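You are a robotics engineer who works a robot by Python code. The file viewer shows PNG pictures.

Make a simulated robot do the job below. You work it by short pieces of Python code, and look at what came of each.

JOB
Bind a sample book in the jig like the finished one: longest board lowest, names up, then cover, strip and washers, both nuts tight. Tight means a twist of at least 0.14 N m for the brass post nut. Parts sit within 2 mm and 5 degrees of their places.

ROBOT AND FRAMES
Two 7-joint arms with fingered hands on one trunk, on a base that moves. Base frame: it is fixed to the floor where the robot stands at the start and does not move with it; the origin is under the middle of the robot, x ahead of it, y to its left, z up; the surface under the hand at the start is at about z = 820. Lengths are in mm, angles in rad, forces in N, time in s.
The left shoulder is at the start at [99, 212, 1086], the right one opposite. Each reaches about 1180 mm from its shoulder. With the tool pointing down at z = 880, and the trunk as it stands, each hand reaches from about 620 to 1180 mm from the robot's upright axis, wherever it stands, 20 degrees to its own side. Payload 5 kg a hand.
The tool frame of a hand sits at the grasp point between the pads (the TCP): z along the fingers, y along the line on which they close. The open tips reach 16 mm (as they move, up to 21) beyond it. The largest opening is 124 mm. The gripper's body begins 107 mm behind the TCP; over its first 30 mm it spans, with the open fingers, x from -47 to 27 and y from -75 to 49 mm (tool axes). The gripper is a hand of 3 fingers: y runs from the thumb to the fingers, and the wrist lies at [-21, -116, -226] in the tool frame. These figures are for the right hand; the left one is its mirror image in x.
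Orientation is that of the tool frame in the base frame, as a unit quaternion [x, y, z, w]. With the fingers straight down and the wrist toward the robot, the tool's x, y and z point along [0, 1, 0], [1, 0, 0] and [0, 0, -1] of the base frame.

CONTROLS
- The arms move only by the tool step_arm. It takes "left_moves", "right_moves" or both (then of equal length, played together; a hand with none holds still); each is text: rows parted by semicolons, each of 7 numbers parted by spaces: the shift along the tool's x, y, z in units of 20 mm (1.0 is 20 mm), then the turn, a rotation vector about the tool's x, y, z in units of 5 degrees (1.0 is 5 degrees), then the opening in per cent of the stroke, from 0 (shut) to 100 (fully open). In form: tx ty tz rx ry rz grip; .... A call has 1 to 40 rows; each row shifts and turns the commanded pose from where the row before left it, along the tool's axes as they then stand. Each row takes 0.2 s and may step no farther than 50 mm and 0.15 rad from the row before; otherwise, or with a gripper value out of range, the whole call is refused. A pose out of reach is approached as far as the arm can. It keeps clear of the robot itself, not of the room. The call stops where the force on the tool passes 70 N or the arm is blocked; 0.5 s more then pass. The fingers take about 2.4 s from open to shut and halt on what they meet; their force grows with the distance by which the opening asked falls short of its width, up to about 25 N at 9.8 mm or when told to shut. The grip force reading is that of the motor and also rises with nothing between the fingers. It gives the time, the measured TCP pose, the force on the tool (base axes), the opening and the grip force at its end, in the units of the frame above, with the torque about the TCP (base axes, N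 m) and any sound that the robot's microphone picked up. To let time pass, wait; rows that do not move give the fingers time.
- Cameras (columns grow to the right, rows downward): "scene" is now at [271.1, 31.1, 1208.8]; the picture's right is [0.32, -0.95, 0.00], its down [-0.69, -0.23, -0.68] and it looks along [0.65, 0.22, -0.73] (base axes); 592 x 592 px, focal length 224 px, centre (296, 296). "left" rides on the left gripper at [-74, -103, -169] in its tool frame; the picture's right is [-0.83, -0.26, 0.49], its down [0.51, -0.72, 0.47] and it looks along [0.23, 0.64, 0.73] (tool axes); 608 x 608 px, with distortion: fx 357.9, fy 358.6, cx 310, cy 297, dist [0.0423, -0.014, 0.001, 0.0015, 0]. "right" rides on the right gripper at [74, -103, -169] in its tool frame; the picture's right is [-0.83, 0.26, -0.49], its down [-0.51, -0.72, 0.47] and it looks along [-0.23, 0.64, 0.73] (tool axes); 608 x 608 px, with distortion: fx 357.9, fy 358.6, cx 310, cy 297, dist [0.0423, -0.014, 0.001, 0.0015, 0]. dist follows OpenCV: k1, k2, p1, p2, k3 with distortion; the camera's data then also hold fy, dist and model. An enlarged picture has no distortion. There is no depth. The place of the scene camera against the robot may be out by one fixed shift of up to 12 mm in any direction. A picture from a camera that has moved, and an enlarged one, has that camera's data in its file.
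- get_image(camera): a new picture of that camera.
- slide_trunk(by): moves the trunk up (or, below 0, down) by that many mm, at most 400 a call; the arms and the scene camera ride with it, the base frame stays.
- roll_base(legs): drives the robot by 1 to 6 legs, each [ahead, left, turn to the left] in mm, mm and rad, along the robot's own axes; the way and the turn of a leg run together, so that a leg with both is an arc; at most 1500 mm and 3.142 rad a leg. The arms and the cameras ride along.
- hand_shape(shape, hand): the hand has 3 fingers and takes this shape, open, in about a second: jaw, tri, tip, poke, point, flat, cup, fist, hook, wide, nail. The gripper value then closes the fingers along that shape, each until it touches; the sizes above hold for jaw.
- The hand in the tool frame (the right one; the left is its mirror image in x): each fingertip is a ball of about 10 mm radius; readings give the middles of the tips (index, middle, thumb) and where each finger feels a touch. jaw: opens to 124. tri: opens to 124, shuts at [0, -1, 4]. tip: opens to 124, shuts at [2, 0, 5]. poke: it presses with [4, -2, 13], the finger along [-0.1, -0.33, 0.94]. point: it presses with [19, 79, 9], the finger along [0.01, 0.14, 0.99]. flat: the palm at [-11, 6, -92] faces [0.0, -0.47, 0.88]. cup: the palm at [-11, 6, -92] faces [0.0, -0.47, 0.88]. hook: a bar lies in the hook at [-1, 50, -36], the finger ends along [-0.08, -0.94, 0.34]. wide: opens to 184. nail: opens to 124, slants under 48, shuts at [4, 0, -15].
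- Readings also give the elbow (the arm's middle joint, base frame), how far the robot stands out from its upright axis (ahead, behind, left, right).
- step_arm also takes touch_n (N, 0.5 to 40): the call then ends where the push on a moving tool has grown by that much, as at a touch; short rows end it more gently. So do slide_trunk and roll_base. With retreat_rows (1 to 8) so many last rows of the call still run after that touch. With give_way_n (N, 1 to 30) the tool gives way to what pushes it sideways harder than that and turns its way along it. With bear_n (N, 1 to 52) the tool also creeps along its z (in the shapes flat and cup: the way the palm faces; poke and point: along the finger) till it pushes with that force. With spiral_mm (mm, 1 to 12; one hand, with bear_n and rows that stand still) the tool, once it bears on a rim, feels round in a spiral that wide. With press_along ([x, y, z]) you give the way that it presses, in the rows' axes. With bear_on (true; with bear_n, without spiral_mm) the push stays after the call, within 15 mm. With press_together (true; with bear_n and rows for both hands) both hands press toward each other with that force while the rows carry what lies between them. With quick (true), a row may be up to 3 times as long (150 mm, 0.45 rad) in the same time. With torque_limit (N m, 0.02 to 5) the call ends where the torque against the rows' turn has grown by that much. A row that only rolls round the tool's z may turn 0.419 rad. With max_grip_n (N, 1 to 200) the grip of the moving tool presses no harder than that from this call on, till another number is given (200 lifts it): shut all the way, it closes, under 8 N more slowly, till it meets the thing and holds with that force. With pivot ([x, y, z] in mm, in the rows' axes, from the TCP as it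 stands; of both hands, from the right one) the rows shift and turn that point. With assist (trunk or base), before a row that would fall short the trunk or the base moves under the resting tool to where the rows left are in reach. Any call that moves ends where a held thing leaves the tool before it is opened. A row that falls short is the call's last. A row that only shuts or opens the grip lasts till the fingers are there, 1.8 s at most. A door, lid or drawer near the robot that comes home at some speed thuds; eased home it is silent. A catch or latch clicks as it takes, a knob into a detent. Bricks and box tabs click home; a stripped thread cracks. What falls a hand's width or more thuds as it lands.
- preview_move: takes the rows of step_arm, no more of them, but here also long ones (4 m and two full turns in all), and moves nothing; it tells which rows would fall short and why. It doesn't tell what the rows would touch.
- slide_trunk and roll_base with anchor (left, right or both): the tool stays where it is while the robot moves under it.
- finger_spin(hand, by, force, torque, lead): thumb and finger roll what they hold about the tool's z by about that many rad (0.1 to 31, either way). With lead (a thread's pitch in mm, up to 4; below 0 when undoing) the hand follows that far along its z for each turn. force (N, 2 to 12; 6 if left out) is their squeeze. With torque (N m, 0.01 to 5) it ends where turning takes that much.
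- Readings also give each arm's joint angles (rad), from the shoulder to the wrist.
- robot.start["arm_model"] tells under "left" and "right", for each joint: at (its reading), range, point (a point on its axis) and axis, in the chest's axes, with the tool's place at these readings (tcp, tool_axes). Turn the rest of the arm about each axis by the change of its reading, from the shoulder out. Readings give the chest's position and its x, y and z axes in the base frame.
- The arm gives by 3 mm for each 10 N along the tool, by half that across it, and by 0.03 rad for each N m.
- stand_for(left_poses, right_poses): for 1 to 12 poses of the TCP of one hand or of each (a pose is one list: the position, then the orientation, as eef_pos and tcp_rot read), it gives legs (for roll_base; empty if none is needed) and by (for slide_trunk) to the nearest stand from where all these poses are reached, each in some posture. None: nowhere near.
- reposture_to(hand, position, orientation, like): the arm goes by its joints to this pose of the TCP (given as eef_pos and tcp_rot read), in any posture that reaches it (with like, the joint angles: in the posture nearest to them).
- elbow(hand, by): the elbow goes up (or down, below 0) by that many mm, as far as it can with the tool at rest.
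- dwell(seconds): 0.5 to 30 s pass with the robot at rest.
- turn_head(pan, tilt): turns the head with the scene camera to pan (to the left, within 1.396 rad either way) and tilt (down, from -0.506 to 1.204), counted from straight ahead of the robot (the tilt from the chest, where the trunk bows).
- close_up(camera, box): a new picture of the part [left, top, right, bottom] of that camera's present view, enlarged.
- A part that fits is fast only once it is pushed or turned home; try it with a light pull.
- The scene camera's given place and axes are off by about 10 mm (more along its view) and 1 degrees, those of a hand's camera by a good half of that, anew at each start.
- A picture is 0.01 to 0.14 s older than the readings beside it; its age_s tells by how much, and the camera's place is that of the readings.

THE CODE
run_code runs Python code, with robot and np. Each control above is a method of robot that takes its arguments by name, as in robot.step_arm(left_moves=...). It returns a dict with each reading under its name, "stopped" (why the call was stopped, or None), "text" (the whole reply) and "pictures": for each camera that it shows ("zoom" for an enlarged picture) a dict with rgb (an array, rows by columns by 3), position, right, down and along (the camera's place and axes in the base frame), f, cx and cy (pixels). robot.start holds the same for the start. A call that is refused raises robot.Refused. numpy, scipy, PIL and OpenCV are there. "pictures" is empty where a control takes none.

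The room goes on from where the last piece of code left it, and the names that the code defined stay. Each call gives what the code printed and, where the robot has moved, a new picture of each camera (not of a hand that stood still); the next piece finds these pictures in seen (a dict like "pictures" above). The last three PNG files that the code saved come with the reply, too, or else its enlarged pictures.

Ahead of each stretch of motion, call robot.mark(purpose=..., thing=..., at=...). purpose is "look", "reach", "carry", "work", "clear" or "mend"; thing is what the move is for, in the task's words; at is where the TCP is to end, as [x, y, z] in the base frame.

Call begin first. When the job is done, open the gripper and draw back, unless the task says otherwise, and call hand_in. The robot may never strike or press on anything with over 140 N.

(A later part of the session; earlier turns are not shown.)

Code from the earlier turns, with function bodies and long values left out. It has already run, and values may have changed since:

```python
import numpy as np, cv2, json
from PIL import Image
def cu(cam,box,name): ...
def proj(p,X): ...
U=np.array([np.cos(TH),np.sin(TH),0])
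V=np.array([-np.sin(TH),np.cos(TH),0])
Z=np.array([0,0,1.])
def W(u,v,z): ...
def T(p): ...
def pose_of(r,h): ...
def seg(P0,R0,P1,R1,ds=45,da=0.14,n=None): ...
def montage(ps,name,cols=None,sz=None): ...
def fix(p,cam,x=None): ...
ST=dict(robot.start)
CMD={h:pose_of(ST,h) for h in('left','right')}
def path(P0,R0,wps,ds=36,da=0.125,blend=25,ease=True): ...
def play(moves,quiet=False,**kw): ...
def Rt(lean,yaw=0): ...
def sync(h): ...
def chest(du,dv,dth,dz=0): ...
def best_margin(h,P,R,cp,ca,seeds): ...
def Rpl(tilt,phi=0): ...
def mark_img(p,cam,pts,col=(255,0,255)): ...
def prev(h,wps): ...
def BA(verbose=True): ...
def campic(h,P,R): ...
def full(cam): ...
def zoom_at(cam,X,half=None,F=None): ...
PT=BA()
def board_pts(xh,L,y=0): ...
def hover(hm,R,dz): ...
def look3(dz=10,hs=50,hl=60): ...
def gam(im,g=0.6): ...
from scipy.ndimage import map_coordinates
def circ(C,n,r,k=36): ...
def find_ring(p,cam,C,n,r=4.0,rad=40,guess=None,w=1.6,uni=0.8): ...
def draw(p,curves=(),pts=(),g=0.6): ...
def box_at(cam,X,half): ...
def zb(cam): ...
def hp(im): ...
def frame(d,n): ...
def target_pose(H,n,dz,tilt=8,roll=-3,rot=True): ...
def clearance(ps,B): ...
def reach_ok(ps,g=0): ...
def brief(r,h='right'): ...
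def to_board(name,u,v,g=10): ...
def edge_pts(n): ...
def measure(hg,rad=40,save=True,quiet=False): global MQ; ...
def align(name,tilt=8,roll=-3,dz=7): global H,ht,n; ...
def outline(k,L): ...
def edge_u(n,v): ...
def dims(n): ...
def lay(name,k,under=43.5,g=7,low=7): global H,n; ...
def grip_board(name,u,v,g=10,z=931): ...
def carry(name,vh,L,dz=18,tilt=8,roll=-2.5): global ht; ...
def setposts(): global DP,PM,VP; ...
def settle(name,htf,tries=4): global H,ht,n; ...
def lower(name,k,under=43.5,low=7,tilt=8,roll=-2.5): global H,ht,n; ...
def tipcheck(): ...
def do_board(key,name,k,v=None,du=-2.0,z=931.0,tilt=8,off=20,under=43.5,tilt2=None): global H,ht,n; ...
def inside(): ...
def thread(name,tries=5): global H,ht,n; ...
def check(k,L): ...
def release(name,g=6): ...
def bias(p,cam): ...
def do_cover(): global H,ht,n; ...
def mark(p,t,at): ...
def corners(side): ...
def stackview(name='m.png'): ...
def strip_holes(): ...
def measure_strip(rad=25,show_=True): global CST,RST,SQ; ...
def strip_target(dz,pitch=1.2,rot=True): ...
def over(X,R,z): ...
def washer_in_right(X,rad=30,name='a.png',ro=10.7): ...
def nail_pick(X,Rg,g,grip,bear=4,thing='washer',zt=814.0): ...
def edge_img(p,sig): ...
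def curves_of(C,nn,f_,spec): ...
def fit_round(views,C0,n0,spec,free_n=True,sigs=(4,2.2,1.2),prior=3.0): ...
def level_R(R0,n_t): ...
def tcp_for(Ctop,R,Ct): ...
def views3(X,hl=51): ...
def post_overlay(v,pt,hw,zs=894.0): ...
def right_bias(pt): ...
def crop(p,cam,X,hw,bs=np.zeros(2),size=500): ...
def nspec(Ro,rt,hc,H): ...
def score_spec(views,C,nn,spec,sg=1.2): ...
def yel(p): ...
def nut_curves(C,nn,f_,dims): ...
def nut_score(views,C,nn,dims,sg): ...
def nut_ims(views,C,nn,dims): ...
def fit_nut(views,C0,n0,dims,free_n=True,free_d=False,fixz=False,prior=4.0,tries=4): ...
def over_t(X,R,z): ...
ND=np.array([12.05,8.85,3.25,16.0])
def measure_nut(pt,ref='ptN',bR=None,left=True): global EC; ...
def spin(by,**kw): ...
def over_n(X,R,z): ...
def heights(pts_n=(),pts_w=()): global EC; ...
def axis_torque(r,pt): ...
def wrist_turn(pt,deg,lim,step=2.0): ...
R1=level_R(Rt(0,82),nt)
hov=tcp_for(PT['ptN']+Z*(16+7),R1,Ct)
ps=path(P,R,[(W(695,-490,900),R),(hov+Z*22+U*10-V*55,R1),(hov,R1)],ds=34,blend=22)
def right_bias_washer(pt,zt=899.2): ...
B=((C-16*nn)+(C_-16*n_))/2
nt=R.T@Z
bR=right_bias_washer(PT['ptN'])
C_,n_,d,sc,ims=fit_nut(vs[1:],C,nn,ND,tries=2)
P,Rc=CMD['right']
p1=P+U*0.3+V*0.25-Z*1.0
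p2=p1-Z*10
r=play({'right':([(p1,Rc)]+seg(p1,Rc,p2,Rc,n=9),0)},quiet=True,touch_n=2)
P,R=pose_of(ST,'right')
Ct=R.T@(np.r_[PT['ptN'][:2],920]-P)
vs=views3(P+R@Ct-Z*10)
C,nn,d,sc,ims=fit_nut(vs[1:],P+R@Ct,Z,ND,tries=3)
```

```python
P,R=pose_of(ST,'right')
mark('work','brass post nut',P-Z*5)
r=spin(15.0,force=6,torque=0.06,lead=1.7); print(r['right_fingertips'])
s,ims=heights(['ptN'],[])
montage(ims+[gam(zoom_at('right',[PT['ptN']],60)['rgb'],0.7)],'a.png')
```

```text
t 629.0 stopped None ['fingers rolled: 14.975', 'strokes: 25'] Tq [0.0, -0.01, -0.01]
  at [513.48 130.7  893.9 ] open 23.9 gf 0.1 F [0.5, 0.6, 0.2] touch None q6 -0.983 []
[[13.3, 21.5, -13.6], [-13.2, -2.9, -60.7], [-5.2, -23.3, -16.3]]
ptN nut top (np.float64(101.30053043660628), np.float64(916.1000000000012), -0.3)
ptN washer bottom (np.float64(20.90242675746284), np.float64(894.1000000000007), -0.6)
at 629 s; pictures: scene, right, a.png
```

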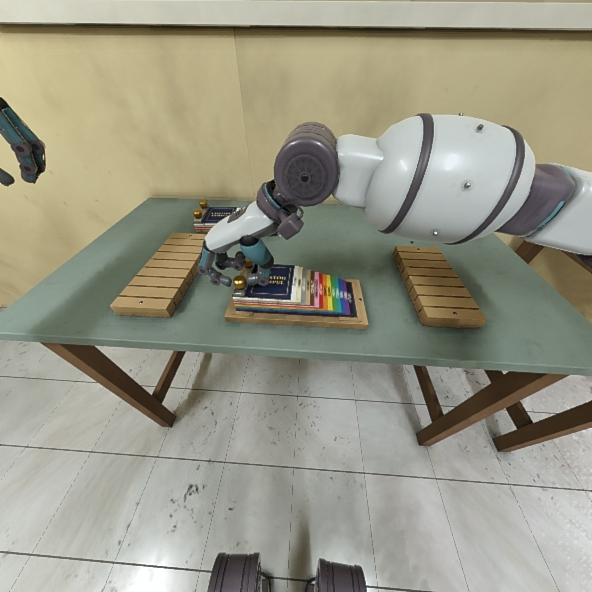

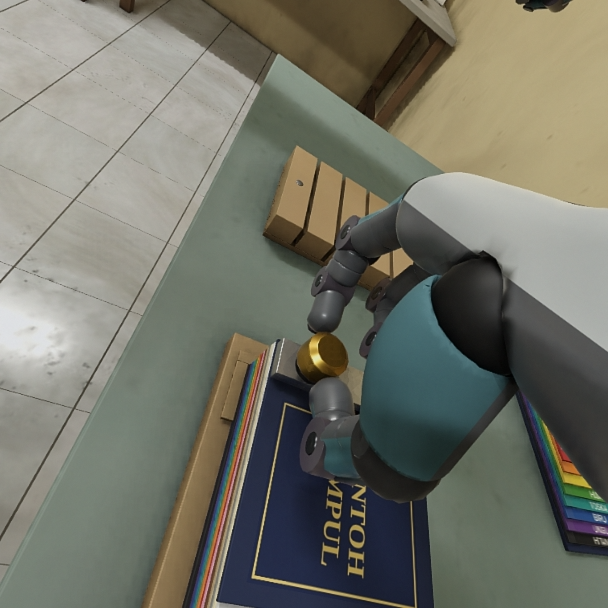

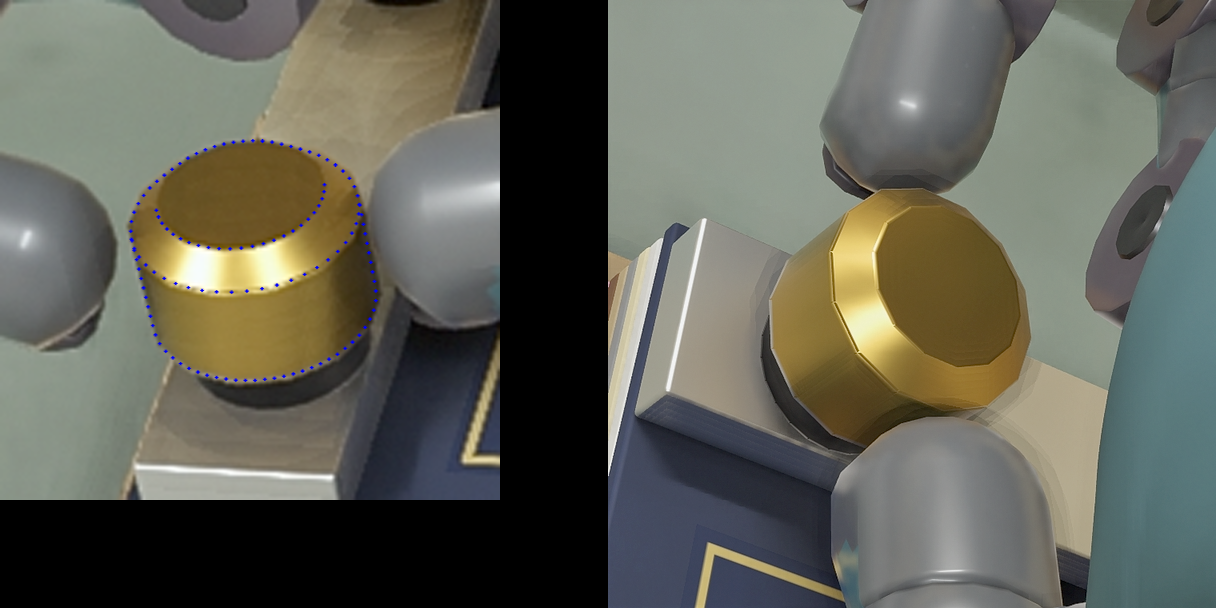

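```python
r=spin(7.0,force=6,torque=0.06,lead=1.7); print(r['right_fingertips'])
s,ims=heights(['ptN'],[])
montage(ims+[gam(zoom_at('right',[PT['ptN']],60)['rgb'],0.7)],'a.png')
```

```text
t 646.0 stopped the twist at the wrist rose to the torque asked for ['fingers rolled: 4.119', 'strokes: 7', 'stopped: the twist at the wrist rose to the torque asked for'] Tq [-0.01, 0.02, -0.02]
  at [514.35 130.06 894.8 ] open 26.5 gf 0.0 F [-0.5, 0.2, -0.5] touch None q6 -0.981 []
[[3.9, 21.6, -14.0], [-12.8, -3.9, -62.1], [4.1, -24.4, -16.8]]
ptN nut top (np.float64(95.49067307654836), np.float64(915.400000000001), -0.6)
ptN washer bottom (np.float64(20.707409965151903), np.float64(893.6000000000006), -0.6)
at 646 s; pictures: scene, a.png
```

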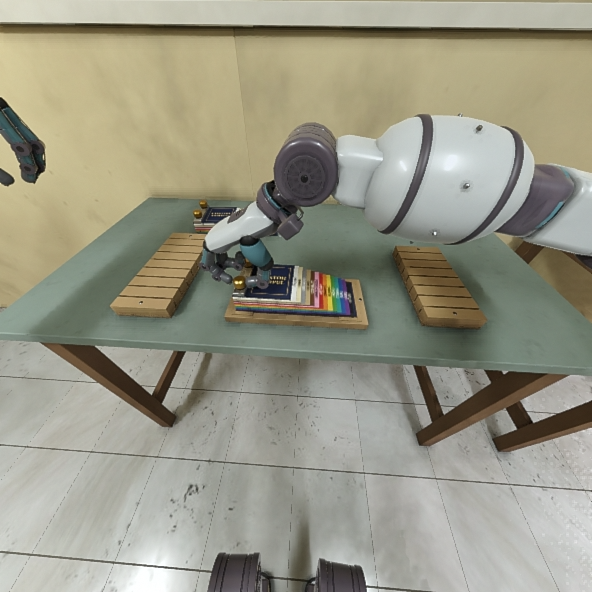

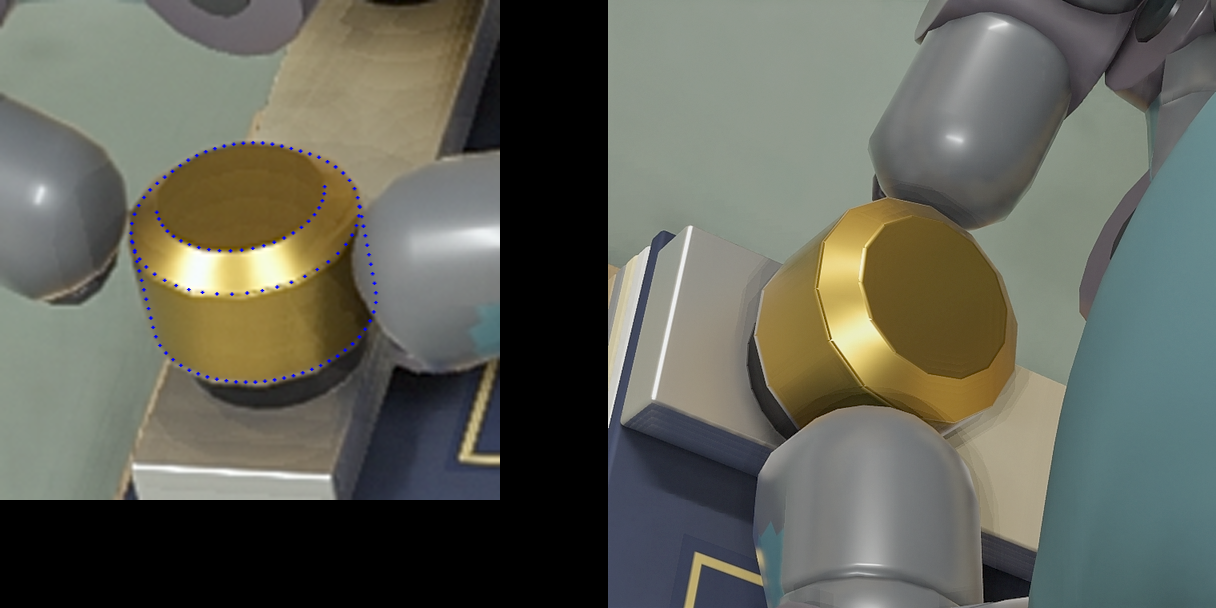

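```python
CMD['right']=pose_of(ST,'right'); P,R=CMD['right']
Rw=Rt(0,94); PCn=np.array([4.4,-1.6,0]); p2=over_n(PT['ptN'],Rw,890.3)
mark('work','brass post nut',p2)
r=play({'right':(seg(P,R,p2,Rw,n=3),26)},quiet=True); brief(r); print(T(p2))
r=play({'right':([CMD['right']]*5,0)},quiet=True,max_grip_n=22); brief(r); print(r['right_ft_torque'],r['right_fingertips'],axis_torque(r,PT['ptN']))
pa=zoom_at('right',[PT['ptN']],60)
r=wrist_turn(PT['ptN'],36,0.21,step=1.8)
pb=zoom_at('right',[PT['ptN']],60)
montage([gam(pa['rgb'],0.7),gam(pb['rgb'],0.7)],'a.png')
```

```text
at [509.81 132.47 888.4 ] open 32.2 gf 0.0 F [-0.2, 0.1, -0.6] touch None q6 -1.052 []
[511.86 130.45 890.3 ]
  at [509.85 132.26 888.7 ] open 17.0 gf 18.7 F [-0.2, -0.2, 1.1] touch [[3.9, 9.7, -13.6], None, [2.8, -14.9, -16.2]] q6 -1.052 []
[0.0, 0.03, 0.01] [[4.9, 16.0, -14.2], [-13.2, -3.0, -70.8], [3.4, -23.3, -15.9]] 0.010229356526214643
right uvz [513.34 128.98 887.9 ] err [-0.27  0.57 -2.4 ] [ 0.21 -0.09  1.4 ] open 15.2 gf 22.4 F [0.8, -1.2, 1.5] Tq [0.03, 0.03, 0.24] elbow [ 451.54 -423.13 1087.6 ] q [2.178, 0.538, -1.497, 2.15, 1.215, -1.094, 0.656]
  t 656.2 stopped: stopped in row 20 (right hand): the torque grew by the amount asked; the commanded pose is now the measured one ["right joints allow a turn about the tool's z of: [2.269, -3.491]", 'stopped in row 20 (right hand): the torque grew by the amount asked; the commanded pose is now the measured one']
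  resync right
  at [513.34 128.98 887.9 ] open 15.2 gf 22.4 F [0.8, -1.2, 1.5] touch [[3.4, 9.2, -14.8], None, [3.0, -13.6, -17.0]] q6 -1.094 []
  turned [  0.11   0.05 -34.98] Tq [0.03, 0.03, 0.24] axis 0.23194917795932857 [[4.9, 14.7, -14.9], [-13.2, -3.0, -70.8], [2.0, -21.9, -17.2]]
at 656 s; pictures: scene, right, a.png
```

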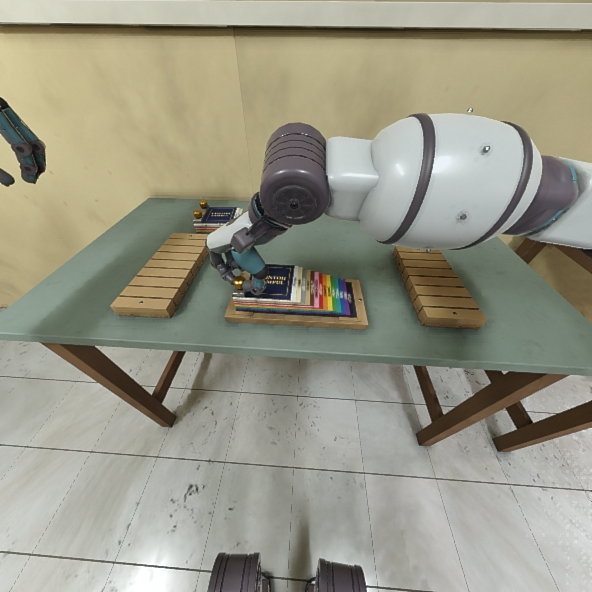

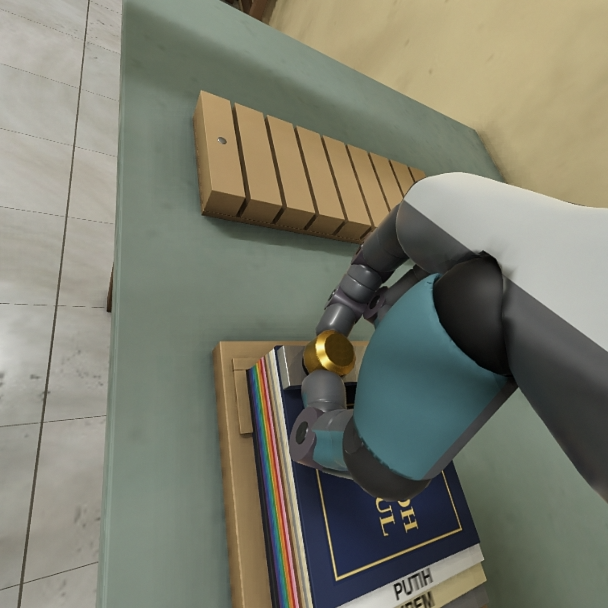

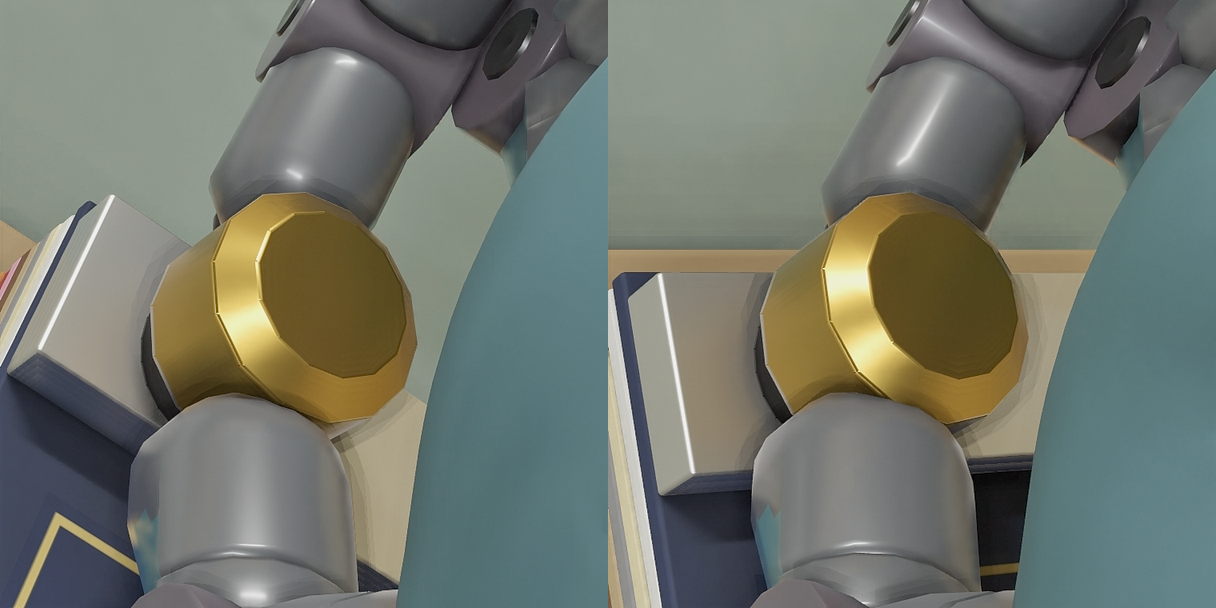

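```python
CMD['right']=pose_of(ST,'right'); P,R=CMD['right']
mark('clear','brass post nut',P+Z*28)
r=play({'right':([(P,R)],29)},quiet=True); brief(r)
Rw=Rt(0,88); p2=over_n(PT['ptF'],Rw,891.0)
ps=path(P,R,[(P+Z*32+U*4,R),(p2+Z*30-U*4,Rw),(p2,Rw)],ds=22,da=0.12,blend=14); print([T(p_).round() for p_,_ in ps])
mark('reach','brass post nut',p2)
r=play({'right':(ps,29)},quiet=True); brief(r); print(T(p2))
montage([gam(zoom_at('right',[PT['ptF']],60)['rgb'],0.7),gam(zoom_at('scene',[PT['ptF'],PT['ptN']],50)['rgb'],0.7)],'a.png')
```

```text
at [513.25 129.   887.6 ] open 37.4 gf 0.0 F [0.0, -0.6, 0.5] touch None q6 -1.1 []
[array([514., 129., 896.]), array([517., 129., 914.]), array([526., 129., 920.]), array([538., 129., 920.]), array([551., 130., 920.]), array([563., 130., 921.]), array([575., 130., 920.]), array([580., 130., 907.]), array([582., 130., 896.]), array([582., 130., 891.])]
  at [580.85 130.01 891.1 ] open 36.6 gf 0.1 F [0.1, 0.6, -0.1] touch None q6 -1.061 []
[582.27 130.4  891.  ]
at 660 s; pictures: scene, right, a.png
```

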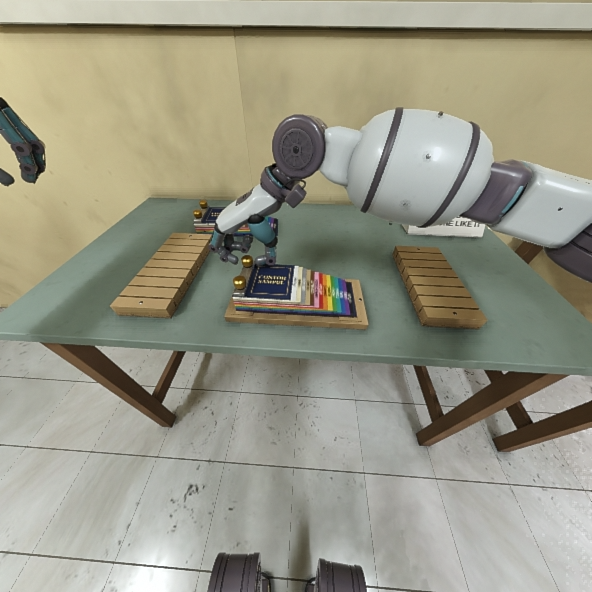

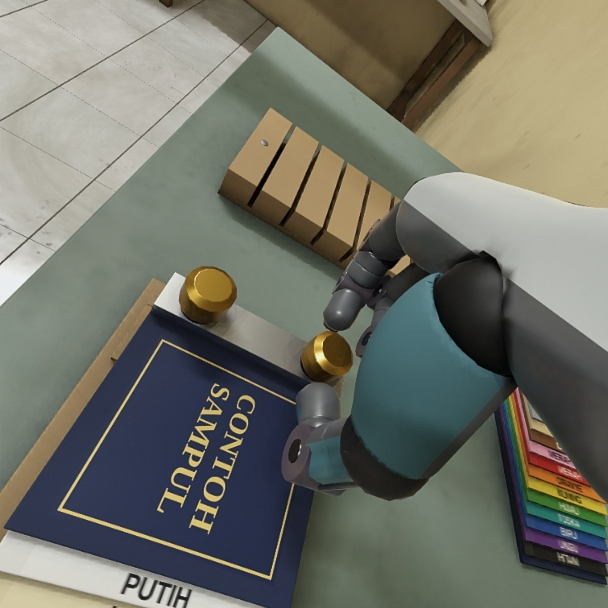

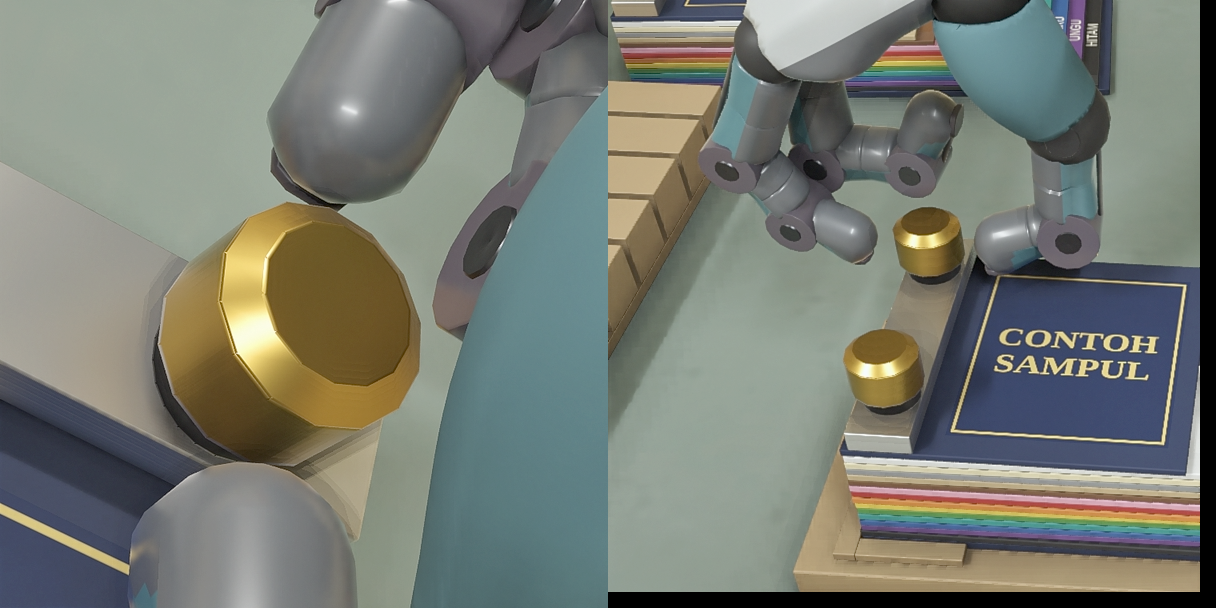

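```python
mark('work','brass post nut',CMD['right'][0])
r=play({'right':([CMD['right']]*6,0)},quiet=True,max_grip_n=22); brief(r); print(r['right_ft_torque'],axis_torque(r,PT['ptF']))
pa=zoom_at('right',[PT['ptF']],60)
r=wrist_turn(PT['ptF'],24,0.19,step=1.2)
pb=zoom_at('right',[PT['ptF']],60)
montage([gam(pa['rgb'],0.7),gam(pb['rgb'],0.7)],'a.png')
```

```text
at [580.66 130.06 891.1 ] open 16.1 gf 21.1 F [0.2, 1.4, -0.5] touch [[5.2, 10.2, -15.0], None, [3.4, -12.4, -18.1]] q6 -1.059 []
[0.04, 0.0, -0.05] -0.04910900610761902
right uvz [580.59 130.18 892.2 ] err [-1.89  1.03  1.2 ] [ 0.12  0.32 11.04] open 16.2 gf 21.8 F [0.1, -0.5, 0.2] Tq [0.01, 0.02, 0.22] elbow [ 456.86 -412.53 1078.8 ] q [2.155, 0.513, -1.464, 1.908, 1.513, -1.019, 0.093]
  t 666.0 stopped: stopped in row 12 (right hand): the torque grew by the amount asked; the commanded pose is now the measured one ["right joints allow a turn about the tool's z of: [2.793, -3.142]", 'stopped in row 12 (right hand): the torque grew by the amount asked; the commanded pose is now the measured one']
  resync right
  at [580.59 130.18 892.2 ] open 16.2 gf 21.8 F [0.1, -0.5, 0.2] touch [[4.1, 10.9, -15.3], None, [2.4, -14.3, -16.5]] q6 -1.019 []
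  turned [ -0.15   0.23 -12.39] Tq [0.01, 0.02, 0.22] axis 0.21862586428220107 [[5.1, 15.6, -14.1], [-12.7, -3.0, -71.1], [0.9, -21.4, -17.0]]
at 666 s; pictures: scene, right, a.png
```

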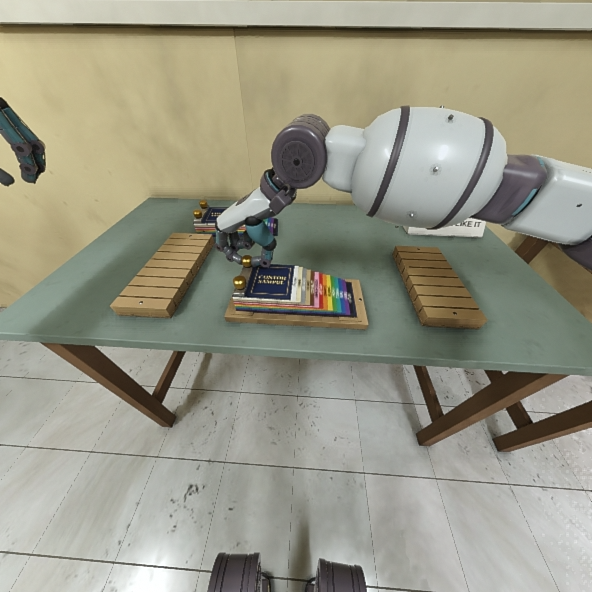

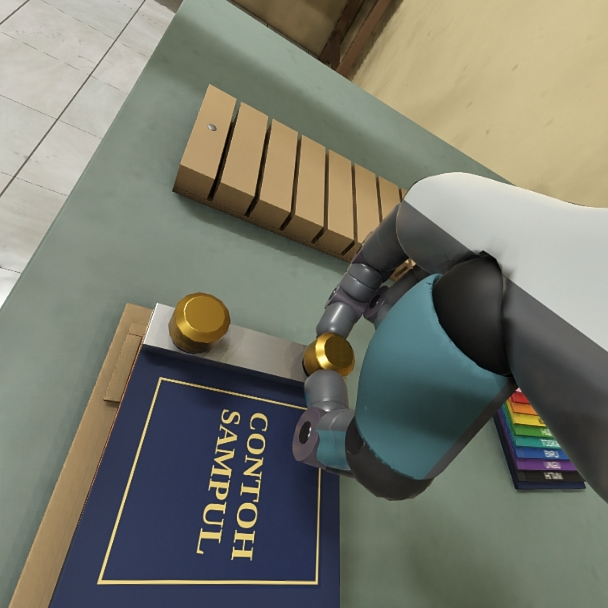

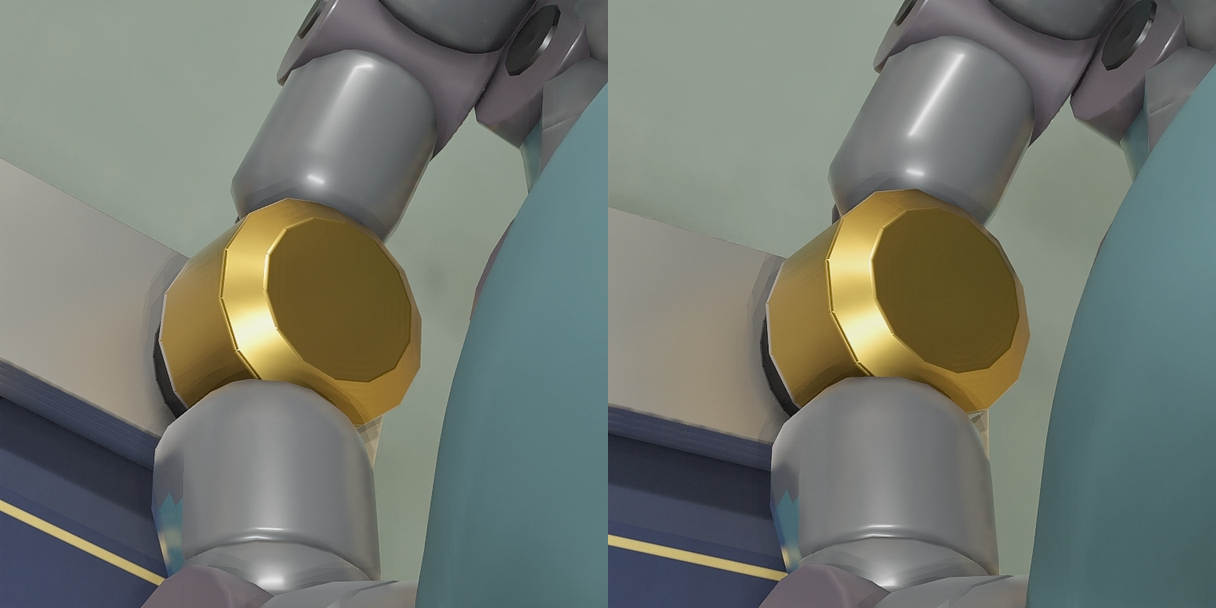

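```python
CMD['right']=pose_of(ST,'right'); P,R=CMD['right']
end=W(560,-90,1030); Re=Rt(0,55)
mark('clear','brass post nut',end)
r=play({'right':([(P,R)],30)},quiet=True); brief(r)
ps=path(P,R,[(P+Z*70,R),(end,Re)],ds=36,blend=22); reach_ok(ps,30)
g=[30,30,30]+[100]*(len(ps)-3)
r=play({'right':(ps,g)},quiet=True); brief(r)
s,ims=heights(['ptF','ptN'],[])
a=cu('scene',[215,235,380,340],'x.png') if False else robot.close_up(camera='scene',box=[185,170,385,370])['pictures']['zoom']
l=zoom_at('left',[W(545,60,880)],90)
montage([gam(a['rgb'],0.8),gam(l['rgb'],0.7),gam(s['rgb'],0.7)],'a.png')
stackview('m.png')
```

```text
at [580.59 130.18 892.2 ] open 38.8 gf 0.0 F [0.3, 0.0, -0.5] touch None q6 -1.019 []
  at [ 559.74  -90.63 1031.1 ] open 112.2 gf 0.1 F [-0.4, 0.6, -0.9] touch None q6 -1.203 []
ptF nut top (np.float64(102.3551369635887), np.float64(915.8000000000011), -0.6)
ptN nut top (np.float64(98.62667862278423), np.float64(915.500000000001), -0.3)
ptF washer bottom (np.float64(22.682827264362242), np.float64(894.4000000000008), -0.6)
ptN washer bottom (np.float64(21.731946776871368), np.float64(893.6000000000006), -0.6)
px per mm [17.7  -6.05]
at 679 s; pictures: scene, right, a.png, m.png
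```

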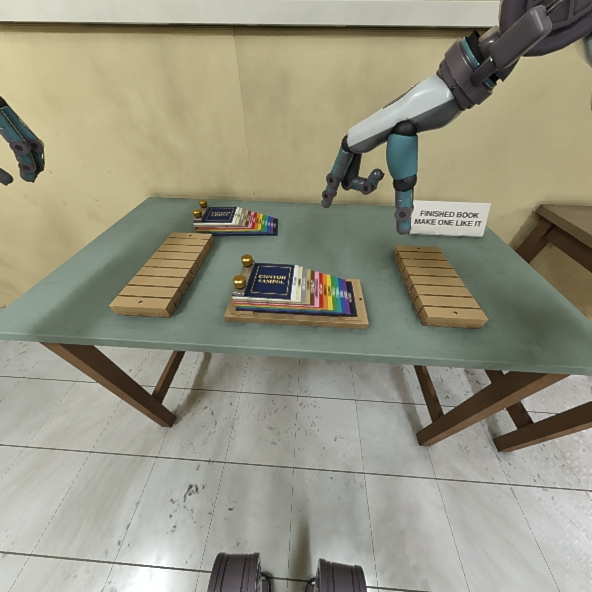

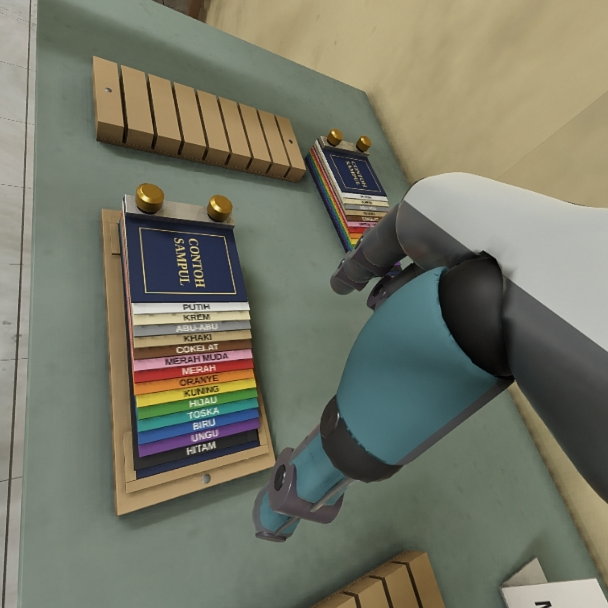

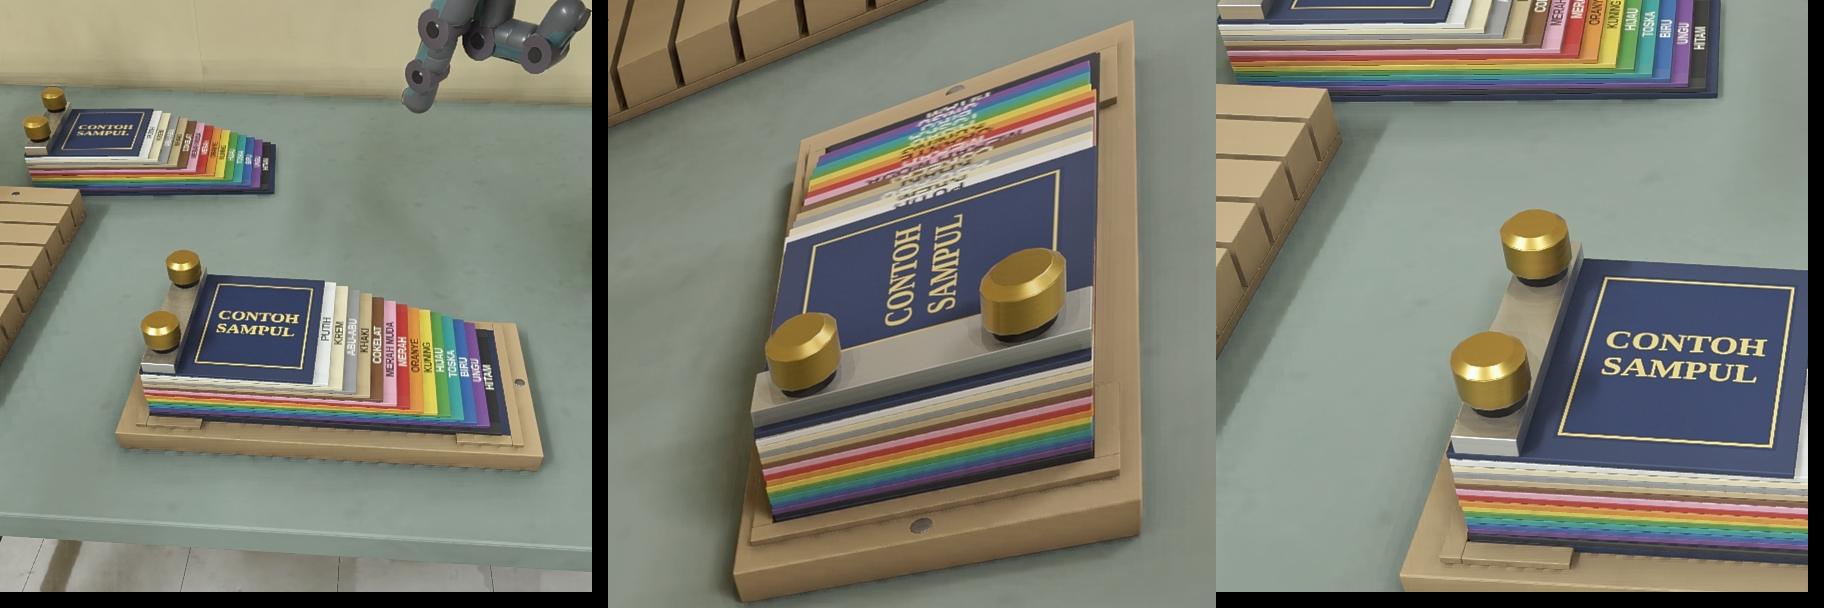

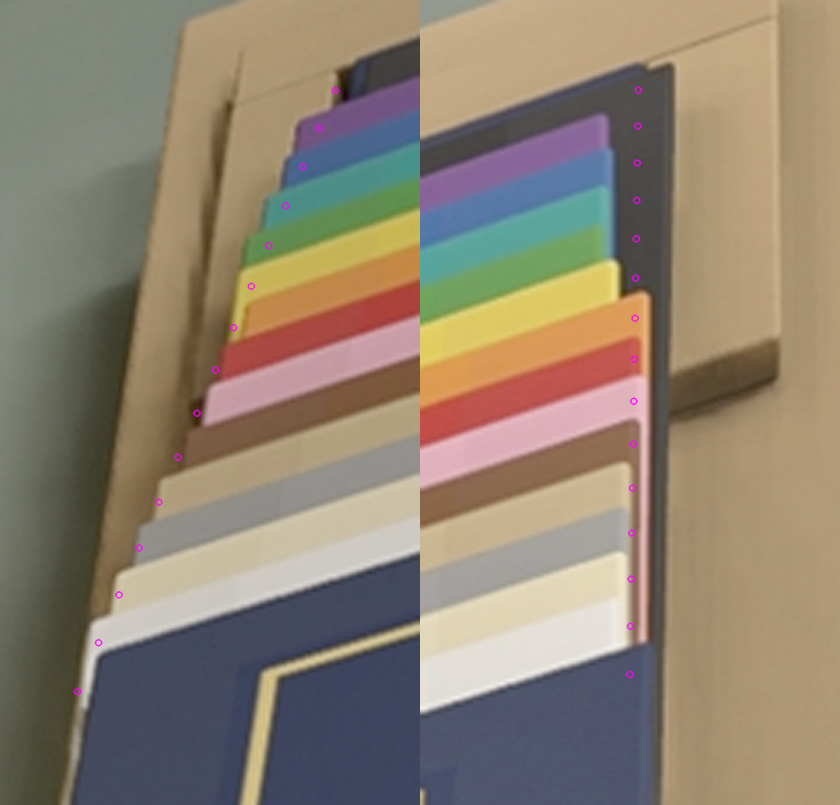

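```python
CMD['left']=pose_of(ST,'left')
mark('clear','sample book',CMD['left'][0])
r=play({'left':([CMD['left']],100)},quiet=True); print(r['left_opening'],r['right_opening'],r['left_force'],r['right_force'])
Image.fromarray(gam(zoom_at('right',[W(545,20,870)],170)['rgb'],0.8)).save('a.png')
```

```text
118.5 112.2 [0.6, 0.0, 0.3] [-0.3, 0.3, -1.1]
at 686 s; pictures: scene, left, a.png
```

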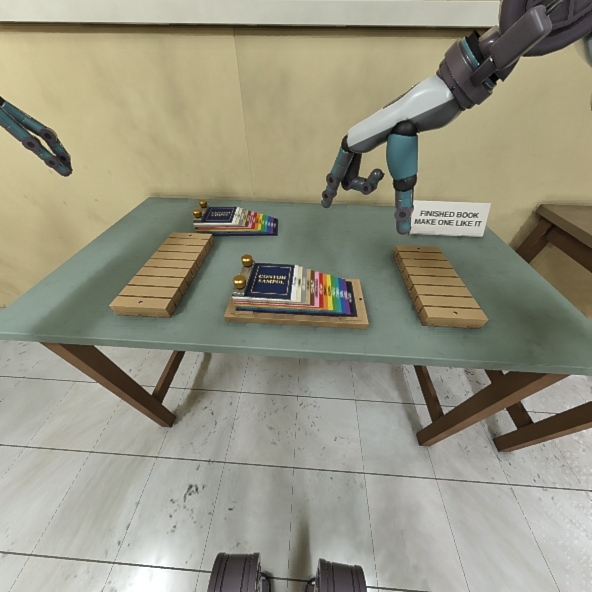

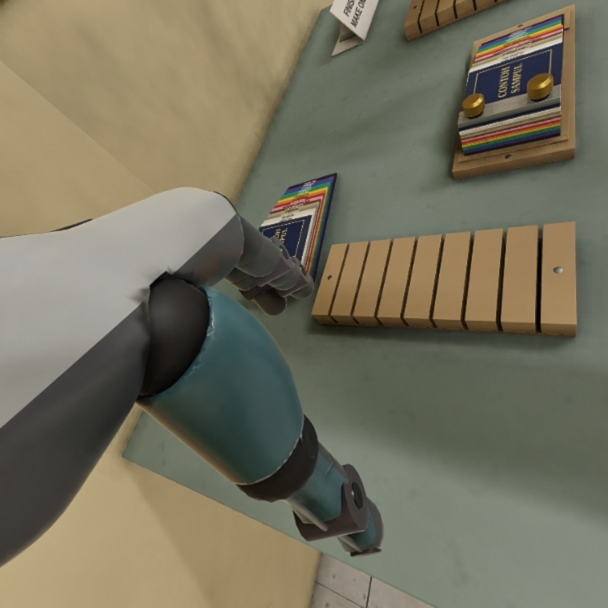

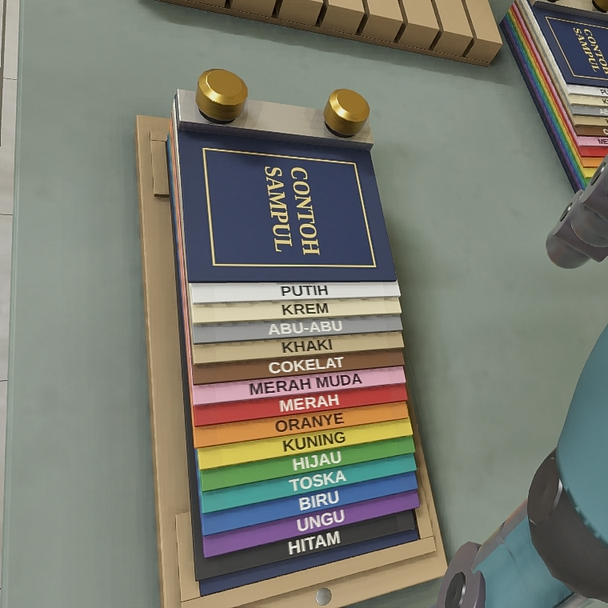

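Request:
hand_in()

```text
Handed in.
```

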